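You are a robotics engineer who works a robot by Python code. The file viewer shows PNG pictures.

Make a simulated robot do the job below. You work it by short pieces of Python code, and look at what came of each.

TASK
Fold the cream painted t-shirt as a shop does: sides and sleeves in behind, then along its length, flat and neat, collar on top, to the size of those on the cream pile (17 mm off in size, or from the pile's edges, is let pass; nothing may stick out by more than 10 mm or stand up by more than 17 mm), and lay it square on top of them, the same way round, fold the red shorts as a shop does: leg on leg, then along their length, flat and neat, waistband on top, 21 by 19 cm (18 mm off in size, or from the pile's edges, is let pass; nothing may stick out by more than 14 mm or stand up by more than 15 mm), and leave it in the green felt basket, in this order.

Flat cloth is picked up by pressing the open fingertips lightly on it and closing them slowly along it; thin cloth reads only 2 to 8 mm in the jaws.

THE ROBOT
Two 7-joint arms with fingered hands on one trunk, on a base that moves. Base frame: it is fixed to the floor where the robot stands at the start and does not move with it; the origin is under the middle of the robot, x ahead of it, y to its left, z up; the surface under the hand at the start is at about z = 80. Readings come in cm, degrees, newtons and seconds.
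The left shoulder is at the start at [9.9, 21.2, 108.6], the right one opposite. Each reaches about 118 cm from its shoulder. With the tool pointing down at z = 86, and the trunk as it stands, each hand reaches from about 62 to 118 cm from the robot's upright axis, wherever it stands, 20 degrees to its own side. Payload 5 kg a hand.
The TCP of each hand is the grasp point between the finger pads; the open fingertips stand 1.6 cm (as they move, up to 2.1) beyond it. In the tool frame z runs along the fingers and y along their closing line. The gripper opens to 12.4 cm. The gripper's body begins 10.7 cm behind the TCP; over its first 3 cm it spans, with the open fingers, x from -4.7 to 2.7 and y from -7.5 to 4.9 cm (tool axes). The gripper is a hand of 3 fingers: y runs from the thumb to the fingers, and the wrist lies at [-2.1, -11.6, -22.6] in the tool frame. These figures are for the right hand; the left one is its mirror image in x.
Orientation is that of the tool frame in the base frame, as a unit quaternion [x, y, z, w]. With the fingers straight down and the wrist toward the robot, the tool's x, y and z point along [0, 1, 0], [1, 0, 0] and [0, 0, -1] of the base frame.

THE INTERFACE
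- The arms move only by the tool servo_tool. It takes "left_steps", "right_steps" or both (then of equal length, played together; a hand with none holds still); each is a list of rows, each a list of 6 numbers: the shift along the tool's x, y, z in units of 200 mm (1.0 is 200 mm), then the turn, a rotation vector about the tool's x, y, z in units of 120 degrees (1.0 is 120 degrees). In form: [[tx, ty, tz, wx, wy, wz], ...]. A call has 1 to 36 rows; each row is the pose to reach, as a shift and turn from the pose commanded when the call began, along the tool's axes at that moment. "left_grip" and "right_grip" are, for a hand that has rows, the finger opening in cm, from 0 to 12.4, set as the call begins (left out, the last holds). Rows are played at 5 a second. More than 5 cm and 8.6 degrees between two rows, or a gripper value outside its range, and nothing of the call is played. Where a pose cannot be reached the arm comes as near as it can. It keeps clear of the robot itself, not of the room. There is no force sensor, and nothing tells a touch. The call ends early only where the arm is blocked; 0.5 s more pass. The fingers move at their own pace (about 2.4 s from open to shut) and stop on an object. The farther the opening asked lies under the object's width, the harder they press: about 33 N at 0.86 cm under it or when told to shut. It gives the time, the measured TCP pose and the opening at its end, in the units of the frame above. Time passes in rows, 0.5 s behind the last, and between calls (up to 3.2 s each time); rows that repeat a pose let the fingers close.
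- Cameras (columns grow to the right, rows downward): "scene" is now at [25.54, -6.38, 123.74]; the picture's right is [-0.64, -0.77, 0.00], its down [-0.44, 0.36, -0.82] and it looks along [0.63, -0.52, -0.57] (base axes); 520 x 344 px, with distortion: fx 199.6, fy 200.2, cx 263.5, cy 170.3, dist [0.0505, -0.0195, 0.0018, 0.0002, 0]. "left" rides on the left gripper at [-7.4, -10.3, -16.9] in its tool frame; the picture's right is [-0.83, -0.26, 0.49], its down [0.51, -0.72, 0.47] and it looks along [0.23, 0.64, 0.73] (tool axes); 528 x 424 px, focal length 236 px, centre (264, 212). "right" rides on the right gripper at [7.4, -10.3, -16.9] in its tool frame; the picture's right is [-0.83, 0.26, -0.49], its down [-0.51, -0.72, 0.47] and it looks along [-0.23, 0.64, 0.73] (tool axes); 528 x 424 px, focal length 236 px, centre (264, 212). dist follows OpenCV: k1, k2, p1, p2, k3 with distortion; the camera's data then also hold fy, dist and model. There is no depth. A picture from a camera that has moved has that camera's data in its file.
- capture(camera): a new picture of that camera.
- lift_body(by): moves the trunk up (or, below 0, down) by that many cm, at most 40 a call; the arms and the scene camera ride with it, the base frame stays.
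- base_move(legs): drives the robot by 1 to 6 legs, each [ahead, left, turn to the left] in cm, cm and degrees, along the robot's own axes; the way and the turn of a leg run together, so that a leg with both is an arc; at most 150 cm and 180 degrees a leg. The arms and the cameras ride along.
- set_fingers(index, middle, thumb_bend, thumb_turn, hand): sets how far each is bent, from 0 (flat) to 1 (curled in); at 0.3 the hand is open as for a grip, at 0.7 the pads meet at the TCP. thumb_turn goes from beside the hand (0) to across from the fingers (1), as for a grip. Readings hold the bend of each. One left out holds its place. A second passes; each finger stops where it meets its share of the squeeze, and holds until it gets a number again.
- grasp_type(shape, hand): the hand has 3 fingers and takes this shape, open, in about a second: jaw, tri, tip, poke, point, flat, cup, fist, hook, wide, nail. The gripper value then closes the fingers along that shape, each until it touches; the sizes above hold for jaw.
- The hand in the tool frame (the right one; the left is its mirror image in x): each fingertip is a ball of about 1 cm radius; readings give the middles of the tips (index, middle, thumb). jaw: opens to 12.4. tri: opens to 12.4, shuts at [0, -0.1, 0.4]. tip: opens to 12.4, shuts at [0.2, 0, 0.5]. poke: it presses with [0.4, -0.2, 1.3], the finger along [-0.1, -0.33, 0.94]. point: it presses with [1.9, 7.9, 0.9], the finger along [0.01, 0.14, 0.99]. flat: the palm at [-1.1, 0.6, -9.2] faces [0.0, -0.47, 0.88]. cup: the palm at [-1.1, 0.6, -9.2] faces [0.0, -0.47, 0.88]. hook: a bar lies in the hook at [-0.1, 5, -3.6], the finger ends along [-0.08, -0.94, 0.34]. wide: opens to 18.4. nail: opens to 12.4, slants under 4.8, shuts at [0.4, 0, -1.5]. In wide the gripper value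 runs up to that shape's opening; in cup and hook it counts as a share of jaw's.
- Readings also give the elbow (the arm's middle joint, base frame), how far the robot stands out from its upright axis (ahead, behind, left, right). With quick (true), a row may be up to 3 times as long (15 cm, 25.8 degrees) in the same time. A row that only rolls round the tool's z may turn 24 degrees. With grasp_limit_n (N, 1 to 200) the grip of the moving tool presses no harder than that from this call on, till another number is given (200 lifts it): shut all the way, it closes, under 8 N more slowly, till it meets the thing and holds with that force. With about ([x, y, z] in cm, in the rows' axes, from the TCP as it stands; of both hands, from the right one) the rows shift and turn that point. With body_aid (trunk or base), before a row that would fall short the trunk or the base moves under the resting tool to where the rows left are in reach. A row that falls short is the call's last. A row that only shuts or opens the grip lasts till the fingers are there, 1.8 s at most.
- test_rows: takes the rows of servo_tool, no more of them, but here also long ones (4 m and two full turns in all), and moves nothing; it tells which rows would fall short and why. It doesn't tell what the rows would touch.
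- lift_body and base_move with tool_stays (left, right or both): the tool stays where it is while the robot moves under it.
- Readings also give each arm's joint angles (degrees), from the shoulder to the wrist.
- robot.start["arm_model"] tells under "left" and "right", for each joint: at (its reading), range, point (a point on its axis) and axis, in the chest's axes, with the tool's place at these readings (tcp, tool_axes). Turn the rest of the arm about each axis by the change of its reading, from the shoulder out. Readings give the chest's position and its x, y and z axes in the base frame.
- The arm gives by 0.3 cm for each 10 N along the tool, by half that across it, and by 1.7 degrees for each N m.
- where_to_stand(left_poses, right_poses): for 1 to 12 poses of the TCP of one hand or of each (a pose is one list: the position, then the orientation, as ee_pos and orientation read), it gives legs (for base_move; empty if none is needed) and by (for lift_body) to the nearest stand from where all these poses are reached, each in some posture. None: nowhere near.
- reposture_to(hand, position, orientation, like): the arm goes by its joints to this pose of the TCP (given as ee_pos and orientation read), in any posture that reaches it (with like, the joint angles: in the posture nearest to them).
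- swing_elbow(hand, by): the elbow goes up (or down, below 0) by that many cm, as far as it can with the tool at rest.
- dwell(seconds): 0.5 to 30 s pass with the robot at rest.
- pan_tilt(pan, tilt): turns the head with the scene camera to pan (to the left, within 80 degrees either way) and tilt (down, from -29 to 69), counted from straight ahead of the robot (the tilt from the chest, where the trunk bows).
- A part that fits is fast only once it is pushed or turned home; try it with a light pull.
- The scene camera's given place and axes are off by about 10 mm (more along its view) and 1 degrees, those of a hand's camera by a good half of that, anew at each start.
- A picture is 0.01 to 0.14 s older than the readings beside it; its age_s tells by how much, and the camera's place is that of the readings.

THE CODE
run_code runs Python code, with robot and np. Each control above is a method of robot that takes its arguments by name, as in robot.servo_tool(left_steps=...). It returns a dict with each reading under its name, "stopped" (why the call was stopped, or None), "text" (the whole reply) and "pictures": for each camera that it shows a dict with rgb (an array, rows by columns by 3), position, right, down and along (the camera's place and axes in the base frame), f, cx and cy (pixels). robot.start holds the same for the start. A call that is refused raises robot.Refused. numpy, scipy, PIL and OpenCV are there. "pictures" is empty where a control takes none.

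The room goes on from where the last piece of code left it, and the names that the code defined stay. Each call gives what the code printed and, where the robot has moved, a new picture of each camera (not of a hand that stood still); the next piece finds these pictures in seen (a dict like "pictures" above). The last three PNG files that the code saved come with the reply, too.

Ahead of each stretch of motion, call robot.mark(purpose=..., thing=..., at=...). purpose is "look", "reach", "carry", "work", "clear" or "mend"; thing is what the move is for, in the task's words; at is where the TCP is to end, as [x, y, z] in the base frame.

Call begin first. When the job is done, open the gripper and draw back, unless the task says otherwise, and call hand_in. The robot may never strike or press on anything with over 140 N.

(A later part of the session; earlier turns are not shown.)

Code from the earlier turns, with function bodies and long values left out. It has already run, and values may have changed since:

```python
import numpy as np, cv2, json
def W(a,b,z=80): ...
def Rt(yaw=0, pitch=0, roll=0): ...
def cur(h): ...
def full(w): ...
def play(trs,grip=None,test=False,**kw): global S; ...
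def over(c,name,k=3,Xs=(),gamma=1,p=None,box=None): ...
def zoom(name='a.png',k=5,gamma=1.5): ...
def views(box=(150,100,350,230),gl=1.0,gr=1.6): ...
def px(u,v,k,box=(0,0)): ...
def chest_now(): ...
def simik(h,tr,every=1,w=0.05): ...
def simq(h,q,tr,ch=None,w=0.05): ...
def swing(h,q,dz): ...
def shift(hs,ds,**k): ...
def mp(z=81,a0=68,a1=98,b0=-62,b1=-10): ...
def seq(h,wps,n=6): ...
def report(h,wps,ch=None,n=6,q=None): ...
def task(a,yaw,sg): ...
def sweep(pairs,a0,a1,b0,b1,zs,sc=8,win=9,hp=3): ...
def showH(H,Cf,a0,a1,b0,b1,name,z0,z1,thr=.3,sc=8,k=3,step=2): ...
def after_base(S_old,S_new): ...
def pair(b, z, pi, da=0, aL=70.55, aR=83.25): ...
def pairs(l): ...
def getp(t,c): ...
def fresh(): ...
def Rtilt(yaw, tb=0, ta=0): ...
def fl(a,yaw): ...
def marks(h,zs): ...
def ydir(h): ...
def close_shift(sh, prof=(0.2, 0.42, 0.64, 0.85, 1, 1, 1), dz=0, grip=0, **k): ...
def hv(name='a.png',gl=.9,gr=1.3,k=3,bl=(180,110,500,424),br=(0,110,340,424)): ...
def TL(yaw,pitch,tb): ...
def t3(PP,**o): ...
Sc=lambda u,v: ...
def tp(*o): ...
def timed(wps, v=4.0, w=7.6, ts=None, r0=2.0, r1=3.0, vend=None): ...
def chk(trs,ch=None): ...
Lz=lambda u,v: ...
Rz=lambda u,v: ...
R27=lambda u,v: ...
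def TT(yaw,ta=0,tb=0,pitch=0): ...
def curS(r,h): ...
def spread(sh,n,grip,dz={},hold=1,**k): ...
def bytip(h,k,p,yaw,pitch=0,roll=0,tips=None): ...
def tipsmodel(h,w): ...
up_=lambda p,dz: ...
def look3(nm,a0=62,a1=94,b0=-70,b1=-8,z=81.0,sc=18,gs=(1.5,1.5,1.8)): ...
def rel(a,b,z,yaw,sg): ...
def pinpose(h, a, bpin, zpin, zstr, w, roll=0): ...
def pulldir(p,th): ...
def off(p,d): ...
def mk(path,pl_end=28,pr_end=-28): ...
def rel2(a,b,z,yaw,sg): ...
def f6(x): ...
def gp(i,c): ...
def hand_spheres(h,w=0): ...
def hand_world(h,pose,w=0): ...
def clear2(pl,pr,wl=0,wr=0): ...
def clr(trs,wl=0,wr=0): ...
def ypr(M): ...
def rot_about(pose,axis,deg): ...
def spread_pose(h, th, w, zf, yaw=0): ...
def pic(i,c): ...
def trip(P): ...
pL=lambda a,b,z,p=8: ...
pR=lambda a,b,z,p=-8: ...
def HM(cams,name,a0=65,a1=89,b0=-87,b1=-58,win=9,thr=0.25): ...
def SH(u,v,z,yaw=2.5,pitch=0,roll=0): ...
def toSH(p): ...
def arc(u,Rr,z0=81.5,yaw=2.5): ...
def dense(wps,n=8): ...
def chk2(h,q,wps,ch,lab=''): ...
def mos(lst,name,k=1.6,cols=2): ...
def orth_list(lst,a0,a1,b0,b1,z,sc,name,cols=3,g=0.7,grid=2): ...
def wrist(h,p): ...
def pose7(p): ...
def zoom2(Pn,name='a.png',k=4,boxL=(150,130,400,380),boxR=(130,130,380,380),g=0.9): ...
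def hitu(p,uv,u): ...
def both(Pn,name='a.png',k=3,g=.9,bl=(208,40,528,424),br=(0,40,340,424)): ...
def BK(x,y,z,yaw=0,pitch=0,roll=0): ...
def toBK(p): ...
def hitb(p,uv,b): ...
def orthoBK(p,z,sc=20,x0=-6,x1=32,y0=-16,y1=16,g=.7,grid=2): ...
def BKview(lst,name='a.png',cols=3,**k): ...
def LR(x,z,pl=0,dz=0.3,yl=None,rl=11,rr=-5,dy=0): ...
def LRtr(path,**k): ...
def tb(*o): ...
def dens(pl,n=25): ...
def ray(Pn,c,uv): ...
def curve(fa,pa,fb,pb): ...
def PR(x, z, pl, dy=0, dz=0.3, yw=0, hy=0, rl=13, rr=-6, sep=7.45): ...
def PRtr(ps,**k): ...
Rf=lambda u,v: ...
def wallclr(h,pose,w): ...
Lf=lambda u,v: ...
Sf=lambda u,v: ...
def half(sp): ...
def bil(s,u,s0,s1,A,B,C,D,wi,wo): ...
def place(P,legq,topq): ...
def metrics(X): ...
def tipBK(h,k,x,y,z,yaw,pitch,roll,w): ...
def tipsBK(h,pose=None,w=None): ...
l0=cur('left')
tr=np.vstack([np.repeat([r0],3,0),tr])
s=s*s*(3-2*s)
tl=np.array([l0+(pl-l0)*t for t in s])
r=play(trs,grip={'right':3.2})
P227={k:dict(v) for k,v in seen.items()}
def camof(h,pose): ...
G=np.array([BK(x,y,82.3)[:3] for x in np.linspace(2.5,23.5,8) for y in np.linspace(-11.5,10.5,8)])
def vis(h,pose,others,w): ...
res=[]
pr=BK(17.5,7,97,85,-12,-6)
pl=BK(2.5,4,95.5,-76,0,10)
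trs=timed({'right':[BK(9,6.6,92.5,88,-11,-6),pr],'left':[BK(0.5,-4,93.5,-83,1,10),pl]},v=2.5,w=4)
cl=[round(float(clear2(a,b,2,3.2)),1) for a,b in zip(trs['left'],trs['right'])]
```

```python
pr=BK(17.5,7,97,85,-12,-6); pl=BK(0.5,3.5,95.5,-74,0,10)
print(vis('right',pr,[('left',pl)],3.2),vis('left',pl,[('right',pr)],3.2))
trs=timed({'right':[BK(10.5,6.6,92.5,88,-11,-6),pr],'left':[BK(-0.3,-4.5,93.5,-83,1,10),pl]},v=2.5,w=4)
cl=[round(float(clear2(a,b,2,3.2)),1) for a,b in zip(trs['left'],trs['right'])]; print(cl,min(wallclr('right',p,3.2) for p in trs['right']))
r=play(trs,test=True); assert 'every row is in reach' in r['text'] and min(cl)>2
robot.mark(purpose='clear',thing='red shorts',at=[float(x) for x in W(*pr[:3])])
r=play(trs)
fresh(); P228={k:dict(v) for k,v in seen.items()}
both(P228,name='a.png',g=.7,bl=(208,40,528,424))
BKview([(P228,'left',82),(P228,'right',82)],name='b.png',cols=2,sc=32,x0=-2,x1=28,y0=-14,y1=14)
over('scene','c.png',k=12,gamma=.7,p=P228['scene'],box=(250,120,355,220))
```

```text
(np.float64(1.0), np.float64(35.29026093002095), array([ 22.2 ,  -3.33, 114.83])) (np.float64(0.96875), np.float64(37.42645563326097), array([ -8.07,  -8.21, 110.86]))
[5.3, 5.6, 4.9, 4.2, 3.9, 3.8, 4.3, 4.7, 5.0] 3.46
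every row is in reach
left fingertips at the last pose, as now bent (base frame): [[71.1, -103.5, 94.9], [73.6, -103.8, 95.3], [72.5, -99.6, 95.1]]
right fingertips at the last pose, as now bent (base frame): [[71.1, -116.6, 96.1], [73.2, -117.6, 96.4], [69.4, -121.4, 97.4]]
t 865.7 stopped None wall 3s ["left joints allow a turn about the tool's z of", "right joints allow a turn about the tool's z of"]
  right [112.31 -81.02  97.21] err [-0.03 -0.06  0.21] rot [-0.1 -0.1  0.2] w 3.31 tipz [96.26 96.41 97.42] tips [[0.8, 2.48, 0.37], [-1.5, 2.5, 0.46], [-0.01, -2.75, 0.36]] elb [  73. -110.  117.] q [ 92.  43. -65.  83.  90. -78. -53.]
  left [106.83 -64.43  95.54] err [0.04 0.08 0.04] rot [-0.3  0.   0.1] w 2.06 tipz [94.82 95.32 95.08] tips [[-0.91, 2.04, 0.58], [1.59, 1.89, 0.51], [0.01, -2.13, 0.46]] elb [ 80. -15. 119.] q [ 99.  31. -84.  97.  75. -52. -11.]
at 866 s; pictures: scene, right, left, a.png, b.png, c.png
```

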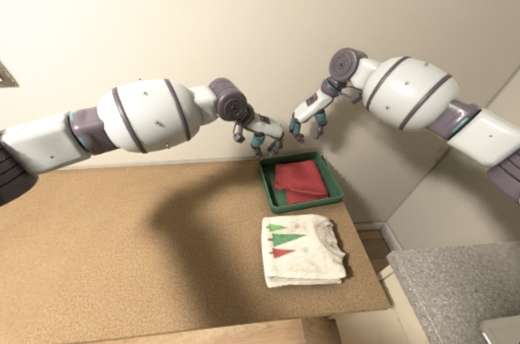

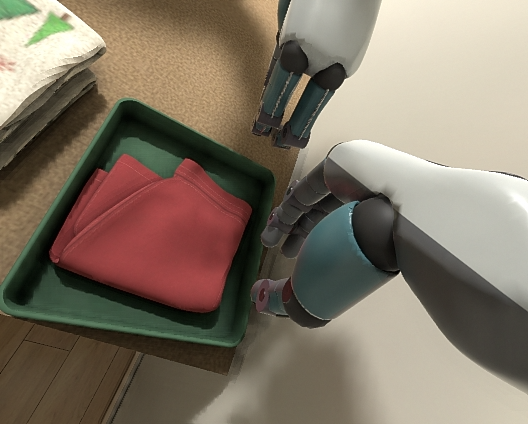

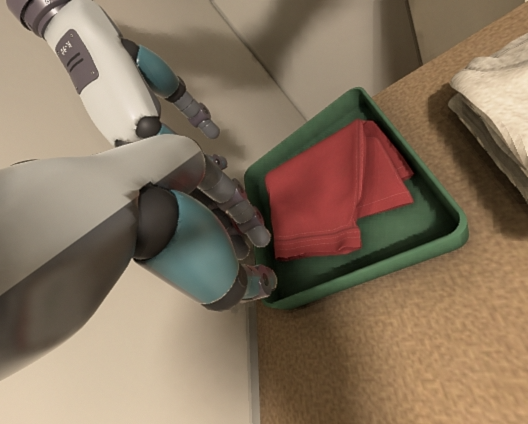

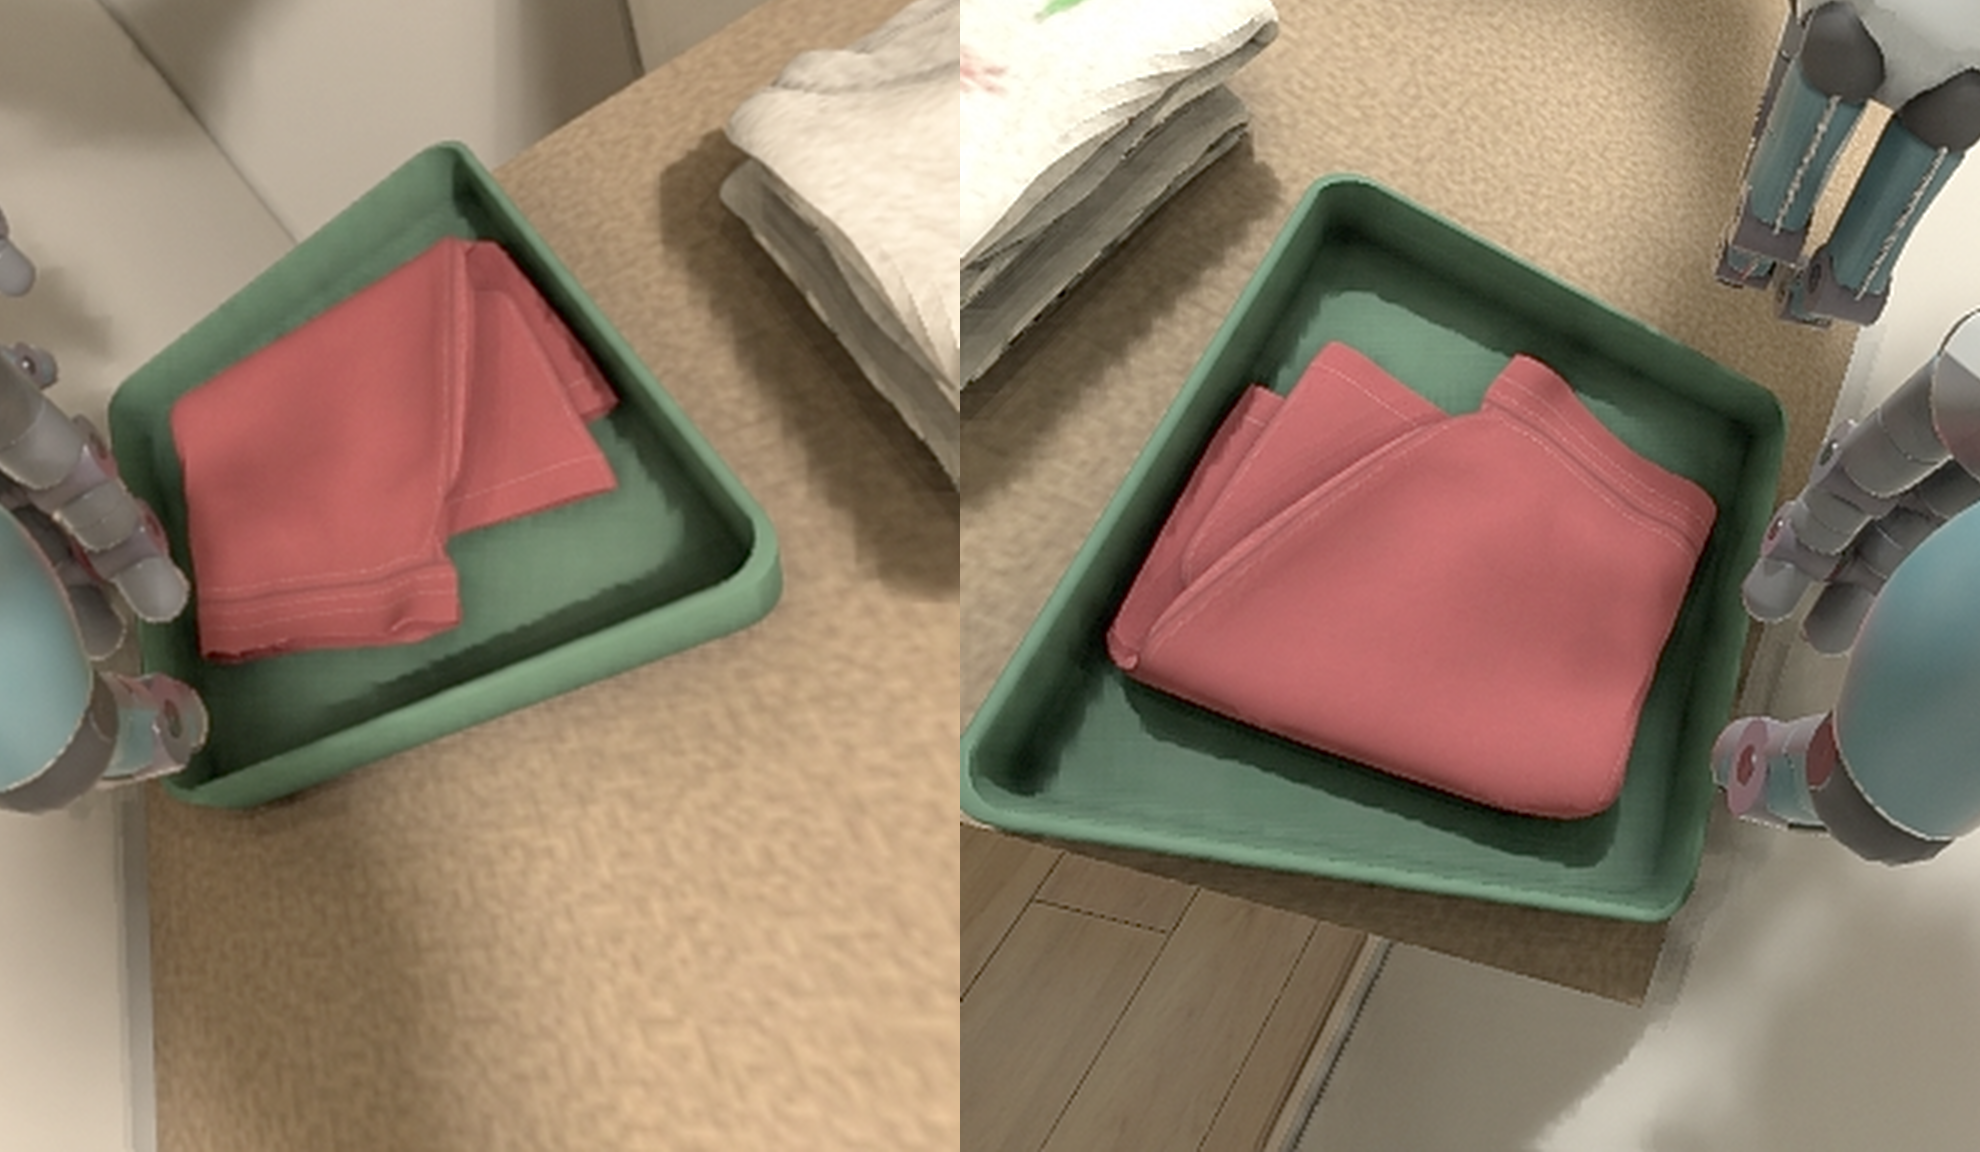

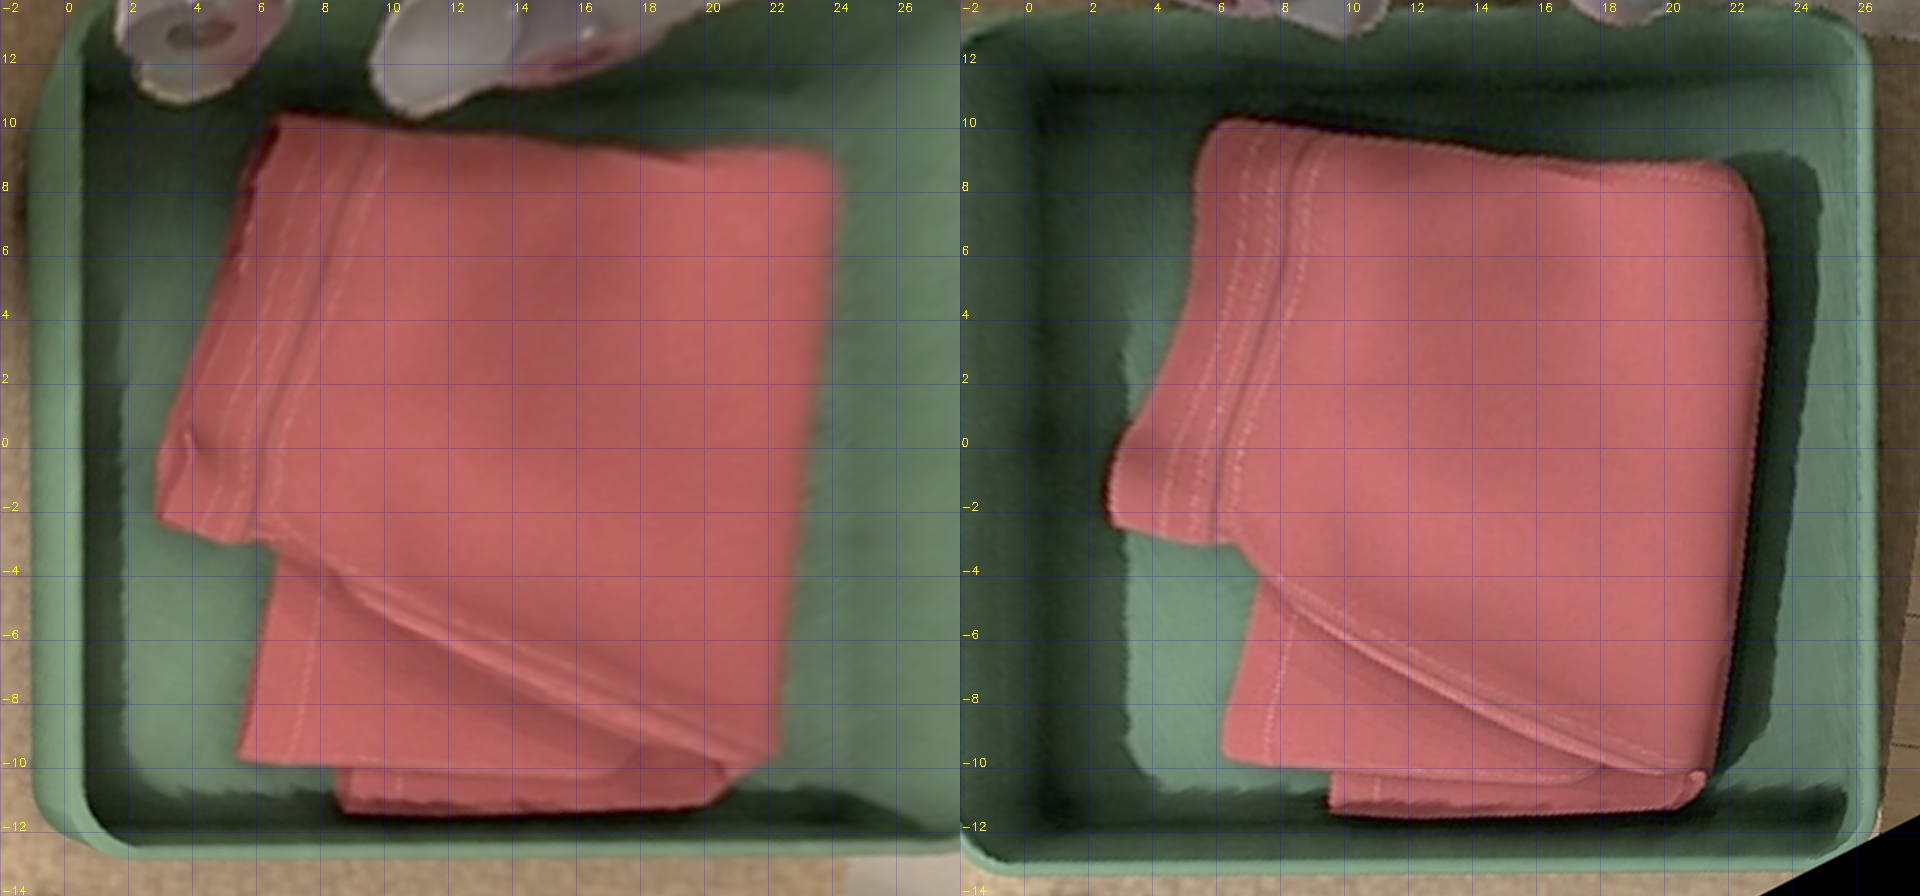

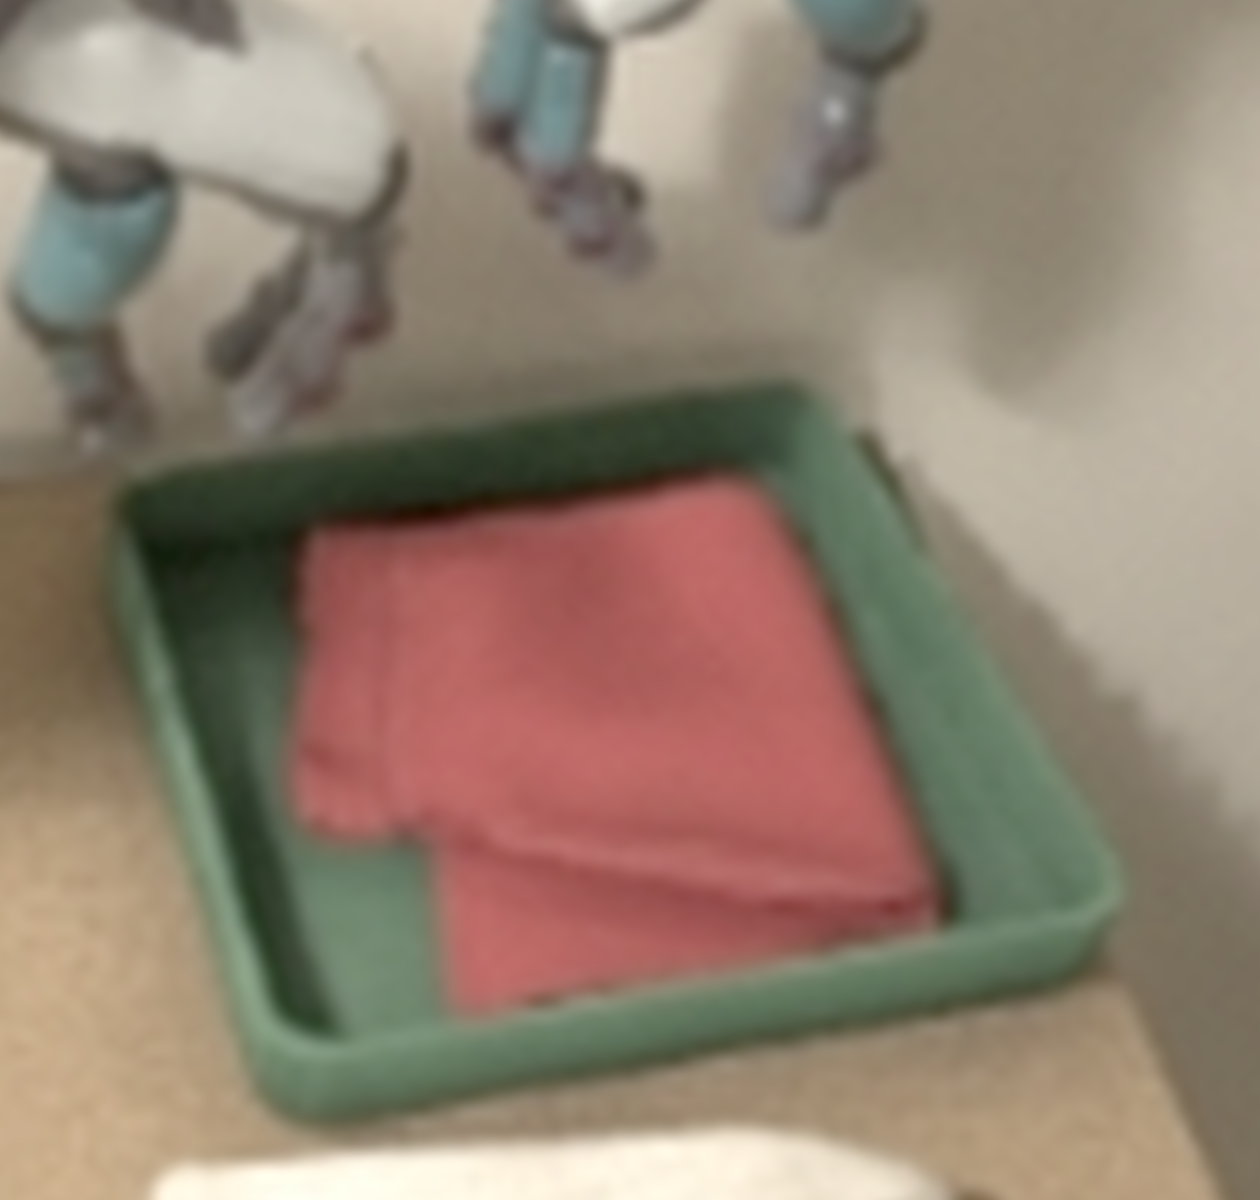

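```python
Lf=lambda u,v:(P228,'left',px(u,v,3,(208,40))); Rf=lambda u,v:(P228,'right',px(u-960,v,3,(0,40)))
print('top leg corner',tb(Lf(617,485),Rf(1332,340)))
print('bot leg corner',tb(Lf(616,402),Rf(1255,384)))
print('bot step',tb(Lf(497,243),Rf(1108,636)))
print('top step',tb(Lf(507,294),Rf(1186,556)))
print('waist outer',tb(Lf(457,622),Rf(1517,353)))
print('waist inner',tb(Lf(203,655),Rf(1714,505)))
print('band seam outer',tb(Lf(440,560),Rf(1490,400)))
print('band seam inner',tb(Lf(200,603),Rf(1698,547)))
print('nose outer',tb(Lf(448,240),Rf(1148,660)))
over('left','a.png',k=9,gamma=.7,p=P228['left'],box=(255,110,425,270))
over('right','b.png',k=7,gamma=.7,p=P228['right'],box=(35,140,265,325))
```

```text
top leg corner ([5.86, -9.77, 81.2], [[0.2, -0.1], [0.1, 0.1]])
bot leg corner ([9.22, -11.41, 81.21], [[0.3, -0.2], [0.3, 0.1]])
bot step ([20.36, -11.28, 81.5], [[0.2, -0.2], [0.4, 0.1]])
top step ([16.94, -10.38, 81.73], [[0.3, -0.3], [0.5, 0.1]])
waist outer ([2.87, -2.33, 82.25], [[0.7, -0.4], [0.6, 0.2]])
waist inner ([6.38, 9.86, 82.64], [[0.4, -0.1], [0.4, 0.0]])
band seam outer ([5.8, -2.64, 82.05], [[0.5, -0.3], [0.4, 0.1]])
band seam inner ([9.12, 9.4, 82.79], [[-0.1, 0.1], [-0.1, 0.0]])
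nose outer ([20.89, -9.54, 83.09], [[0.4, -0.4], [0.8, 0.1]])
at 866 s; pictures: a.png, b.png
```

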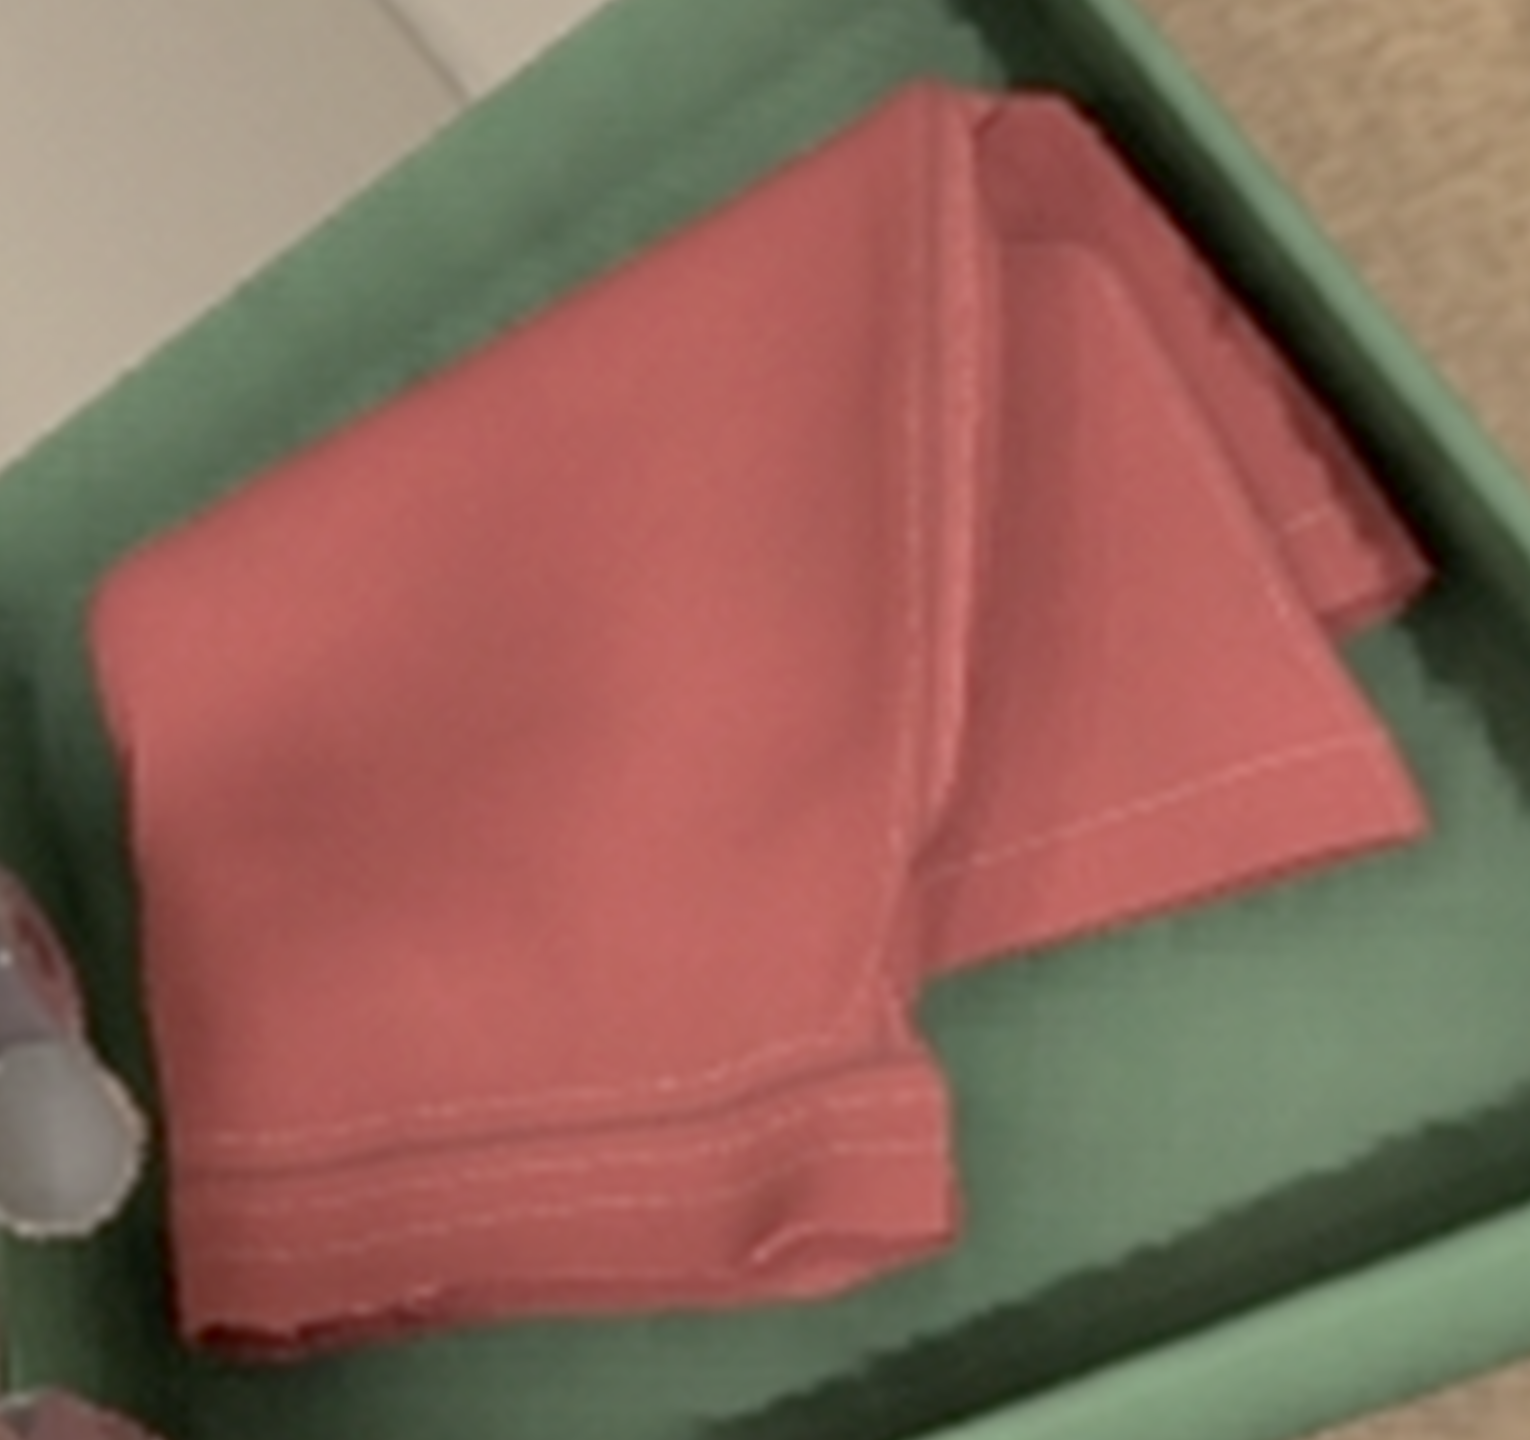

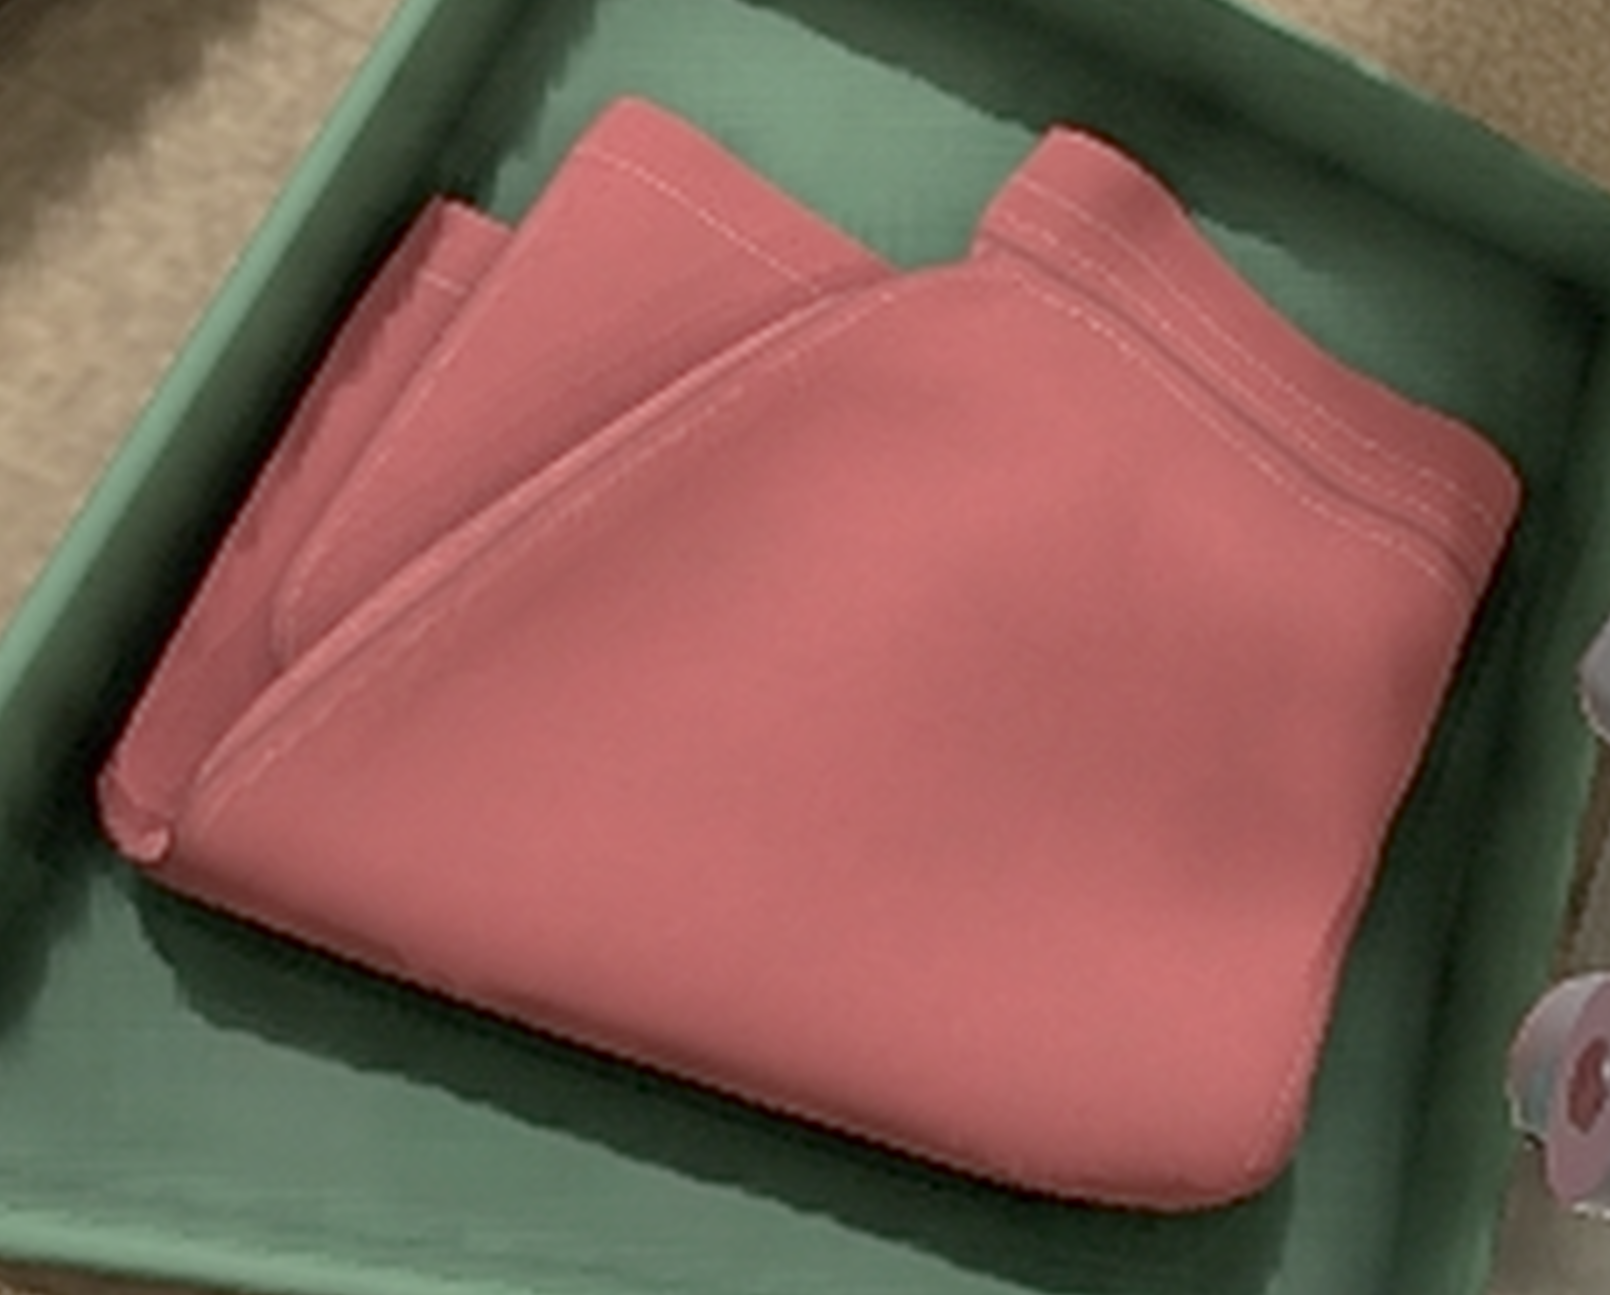

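```python
wR=3.3; wL=2.0
R0=tipBK('right','f',7.4,7.3,82.0,85,-20,-1,wR); R1=tipBK('right','f',5.4,7.0,82.0,92,-18,-1,wR)
L0=tipBK('left','i',7.3,-7.9,81.7,-87,-10,13,wL); L1=tipBK('left','i',7.3,-9.15,81.7,-85,-10,12,wL)
for l,r_ in ((L0,R0),(L1,R1)):
    print(tipsBK('right',r_,wR),tipsBK('left',l,wL)); print(round(float(clear2(l,r_,wL,wR)),1),wallclr('right',r_,wR),wallclr('left',l,wL),wrist('right',r_))
up=lambda p,d:(p[0],p[1],p[2]+d,*p[3:])
Lm=tipBK('left','i',4.5,-6.5,88.5,-83,-5,13,wL); Rm_=tipBK('right','f',9.5,7.3,88.5,85,-18,-2,wR)
trs=timed({'left':[Lm,up(L0,1.3)],'right':[Rm_,up(R0,1.3)]},v=2.4,w=4,vend=.7)
chk(trs); cl=[round(float(clear2(a,b,wL,wR)),1) for a,b in zip(trs['left'],trs['right'])]; print(cl,[wallclr('left',p,wL) for p in trs['left']],[wallclr('right',p,wR) for p in trs['right']])
r=play(trs,test=True)
```

```text
[[7.16, 6.12, 81.98], [7.64, 8.48, 82.02], [12.2, 5.91, 83.95]] [[7.3, -7.9, 81.7], [7.56, -5.55, 82.24], [3.43, -6.83, 82.72]]
4.5 2.06 1.93 [112.3 -76.5 108.6]
[[5.3, 5.79, 81.98], [5.5, 8.21, 82.02], [10.4, 6.2, 83.77]] [[7.3, -9.15, 81.7], [7.47, -6.79, 82.2], [3.39, -8.21, 82.7]]
5.2 2.53 0.94 [112.4 -75.3 108.4]
left 12 rows; maxstep 3.0 |q6|min 52.0 err 0.0 marg 38.0 end [ 95.  23. -93. 100.  64. -55. -11.] elb [ 82. -21. 114.]
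right 12 rows; maxstep 1.0 |q6|min 76.0 err 0.0 marg 37.0 end [ 88.  34. -73.  77.  81. -76. -46.] elb [  77. -103.  112.]
[4.8, 4.6, 4.9, 5.8, 7.0, 7.6, 6.1, 5.2, 4.8, 4.7, 4.6, 4.5] [9.33, 8.79, 7.9, 6.79, 5.44, 3.81, 2.3, 1.73, 1.96, 2.14, 2.25, 2.27] [10.52, 9.76, 8.64, 7.39, 5.97, 4.41, 3.07, 2.49, 2.36, 2.28, 2.23, 2.21]
every row is in reach
left fingertips at the last pose, as now bent (base frame): [[59.3, -104.9, 83.0], [61.5, -105.8, 83.6], [61.5, -101.5, 84.0]]
right fingertips at the last pose, as now bent (base frame): [[72.7, -109.0, 83.5], [74.8, -110.0, 83.6], [71.1, -113.6, 85.5]]
at 866 s; pictures: scene
```

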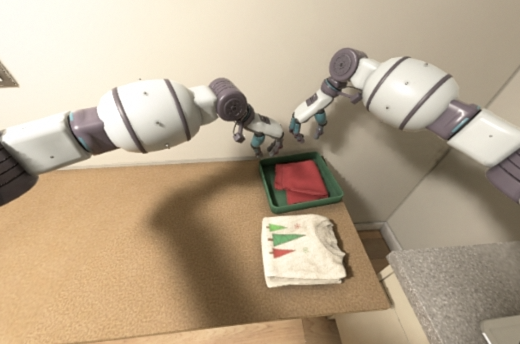

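```python
trs=timed({'left':[Lm,up(L0,2.2),up(L0,0.25)],'right':[Rm_,up(R0,2.0),up(R0,-0.1)]},v=2.4,w=4,vend=.5)
cl=[round(float(clear2(a,b,wL,wR)),1) for a,b in zip(trs['left'],trs['right'])]; print(min(cl),min(wallclr('left',p,wL) for p in trs['left']),min(wallclr('right',p,wR) for p in trs['right']))
r=play(trs,test=True); assert 'every row is in reach' in r['text'] and min(cl)>2
robot.mark(purpose='reach',thing='red shorts',at=[float(x) for x in W(*trs['right'][-1][:3])])
r=play(trs); print(tipsBK('left'),tipsBK('right'))
fresh(); P229={k:dict(v) for k,v in seen.items()}
both(P229,name='a.png',g=.65,bl=(130,40,450,424))
```

```text
4.2 1.99 2.05
every row is in reach
left fingertips at the last pose, as now bent (base frame): [[59.3, -104.9, 82.0], [61.5, -105.8, 82.5], [61.5, -101.5, 83.0]]
right fingertips at the last pose, as now bent (base frame): [[72.7, -109.0, 82.1], [74.8, -110.0, 82.2], [71.1, -113.6, 84.1]]
t 868.8 stopped None wall 11s ["left joints allow a turn about the tool's z of", "right joints allow a turn about the tool's z of"]
  left [ 96.96 -70.86  83.06] err [ 0.03 -0.09  0.11] rot [-0.1  0.1  0.1] w 2.06 tipz [81.95 82.6  82.99] tips [[-0.91, 2.04, 0.58], [1.59, 1.89, 0.51], [0.01, -2.13, 0.46]] elb [ 82. -21. 114.] q [ 94.  23. -94. 100.  64. -54. -11.]
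  right [110.81 -73.13  83.41] err [-0.02  0.06  0.16] rot [-0.   0.  -0.2] w 3.24 tipz [82.2  82.19 84.01] tips [[0.8, 2.48, 0.37], [-1.64, 2.46, 0.43], [-0.01, -2.75, 0.36]] elb [  77. -103.  112.] q [ 88.  33. -73.  77.  81. -75. -47.]
[[7.41, -7.93, 81.95], [7.55, -5.51, 82.6], [3.43, -6.77, 82.99]] [[7.23, 6.11, 82.2], [7.75, 8.49, 82.19], [12.19, 5.9, 84.01]]
at 869 s; pictures: scene, right, left, a.png
```

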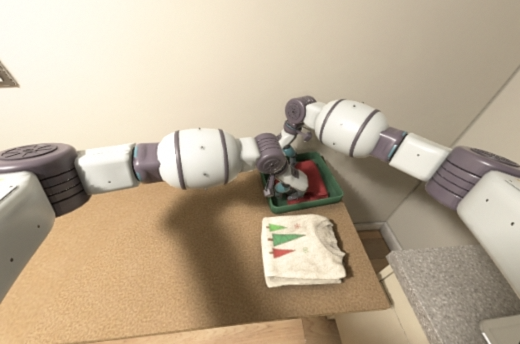

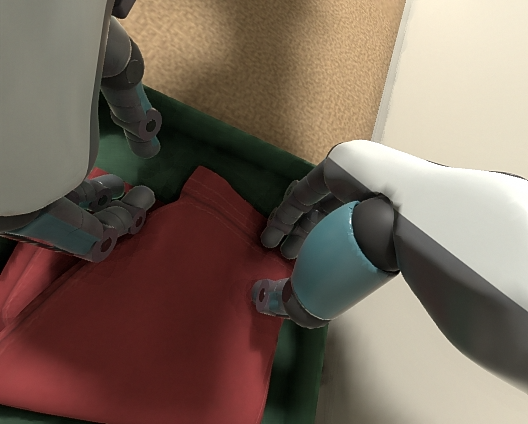

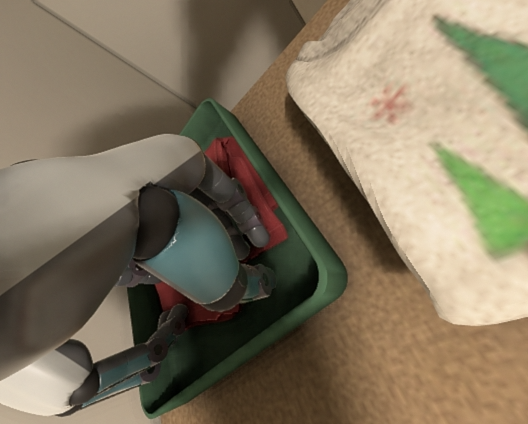

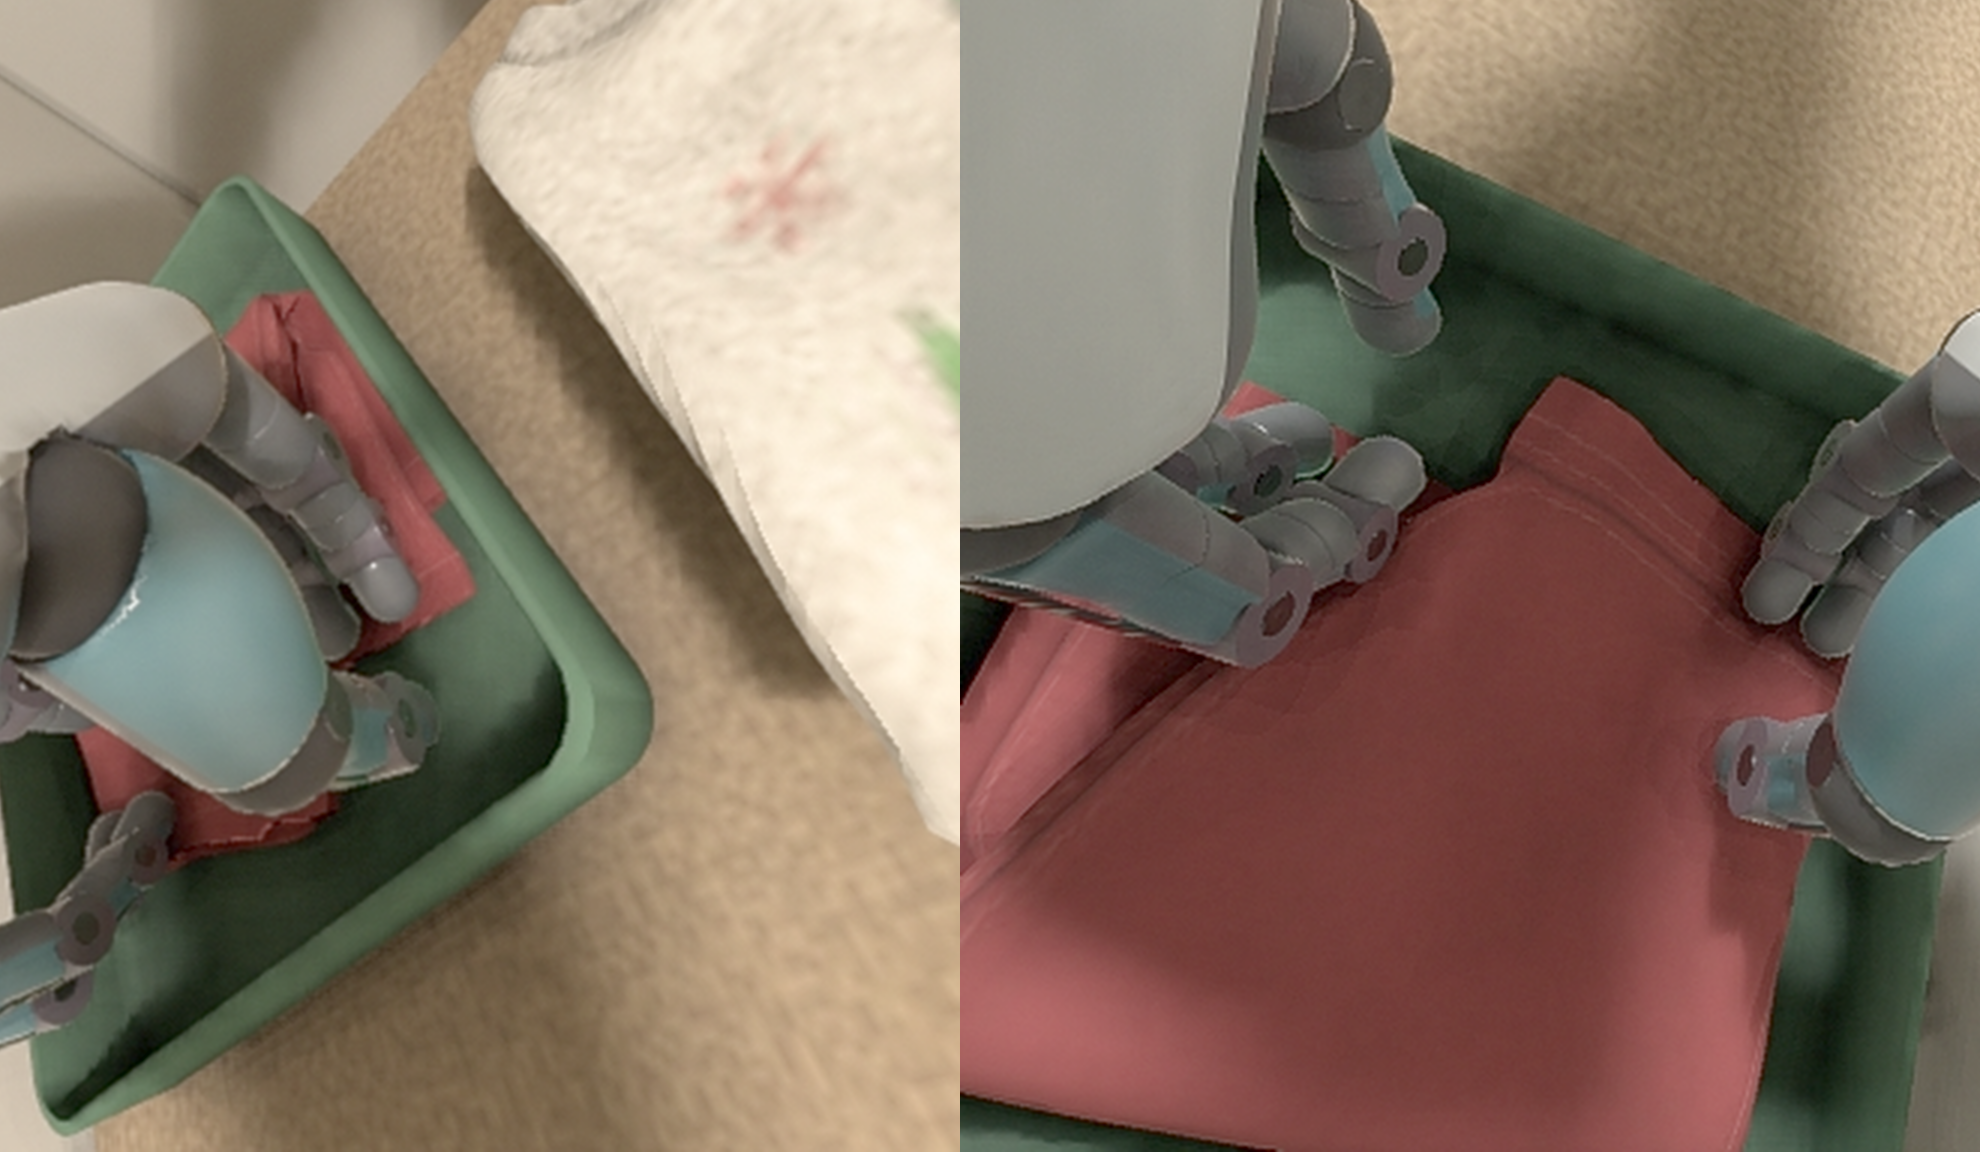

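```python
cl_,cr_=cur('left'),cur('right'); bl,br=toBK(cl_),toBK(cr_)
l1=np.array(BK(bl[0],bl[1],bl[2]-0.4,*cl_[3:])); l2=np.array(BK(bl[0],bl[1]-0.65,bl[2]-0.4,cl_[3]+1,cl_[4],cl_[5]))
r1=np.array(BK(br[0],br[1],br[2]-0.35,*cr_[3:])); r2=np.array(BK(br[0]-1.15,br[1]-0.05,br[2]-0.35,cr_[3]+3.5,cr_[4],cr_[5]))
ts=(0,0,.15,.4,.68,.9,1)
trs={'left':np.array([l1+(l2-l1)*t for t in ts]),'right':np.array([r1+(r2-r1)*t for t in ts])}
print(min(wallclr('left',p,wL) for p in trs['left']),min(wallclr('right',p,wR) for p in trs['right']))
robot.mark(purpose='work',thing='red shorts',at=[float(x) for x in W(*r2[:3])])
r=play(trs); print(tipsBK('left'),tipsBK('right'))
fresh(); P230={k:dict(v) for k,v in seen.items()}
BKview([(P229,'right',82),(P230,'right',82),(P229,'left',81.3),(P230,'left',81.3)],name='b.png',cols=2,sc=28,x0=-2,x1=28,y0=-14,y1=14)
```

```text
1.37 2.04
t 870.8 stopped None wall 16s ["left joints allow a turn about the tool's z of", "right joints allow a turn about the tool's z of"]
  left [ 96.29 -70.76  82.86] err [0.01 0.08 0.31] rot [-0.1 -0.1 -0.2] w 1.97 tipz [81.87 82.4  82.78] tips [[-0.77, 1.92, 0.51], [1.59, 1.89, 0.51], [0.01, -2.13, 0.46]] elb [ 81. -21. 114.] q [ 94.  23. -94. 101.  62. -54.  -9.]
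  right [110.49 -72.05  83.26] err [-0.16  0.    0.36] rot [-0.1  0.1  0. ] w 3.3 tipz [82.06 81.89 83.86] tips [[0.8, 2.48, 0.37], [-1.58, 2.57, 0.55], [-0.01, -2.75, 0.36]] elb [  77. -102.  111.] q [ 88.  32. -73.  77.  81. -76. -50.]
[[7.17, -8.41, 81.87], [7.34, -6.11, 82.4], [3.26, -7.46, 82.78]] [[6.13, 5.79, 82.06], [6.45, 8.16, 81.89], [11.11, 5.87, 83.86]]
at 871 s; pictures: scene, right, left, b.png
```

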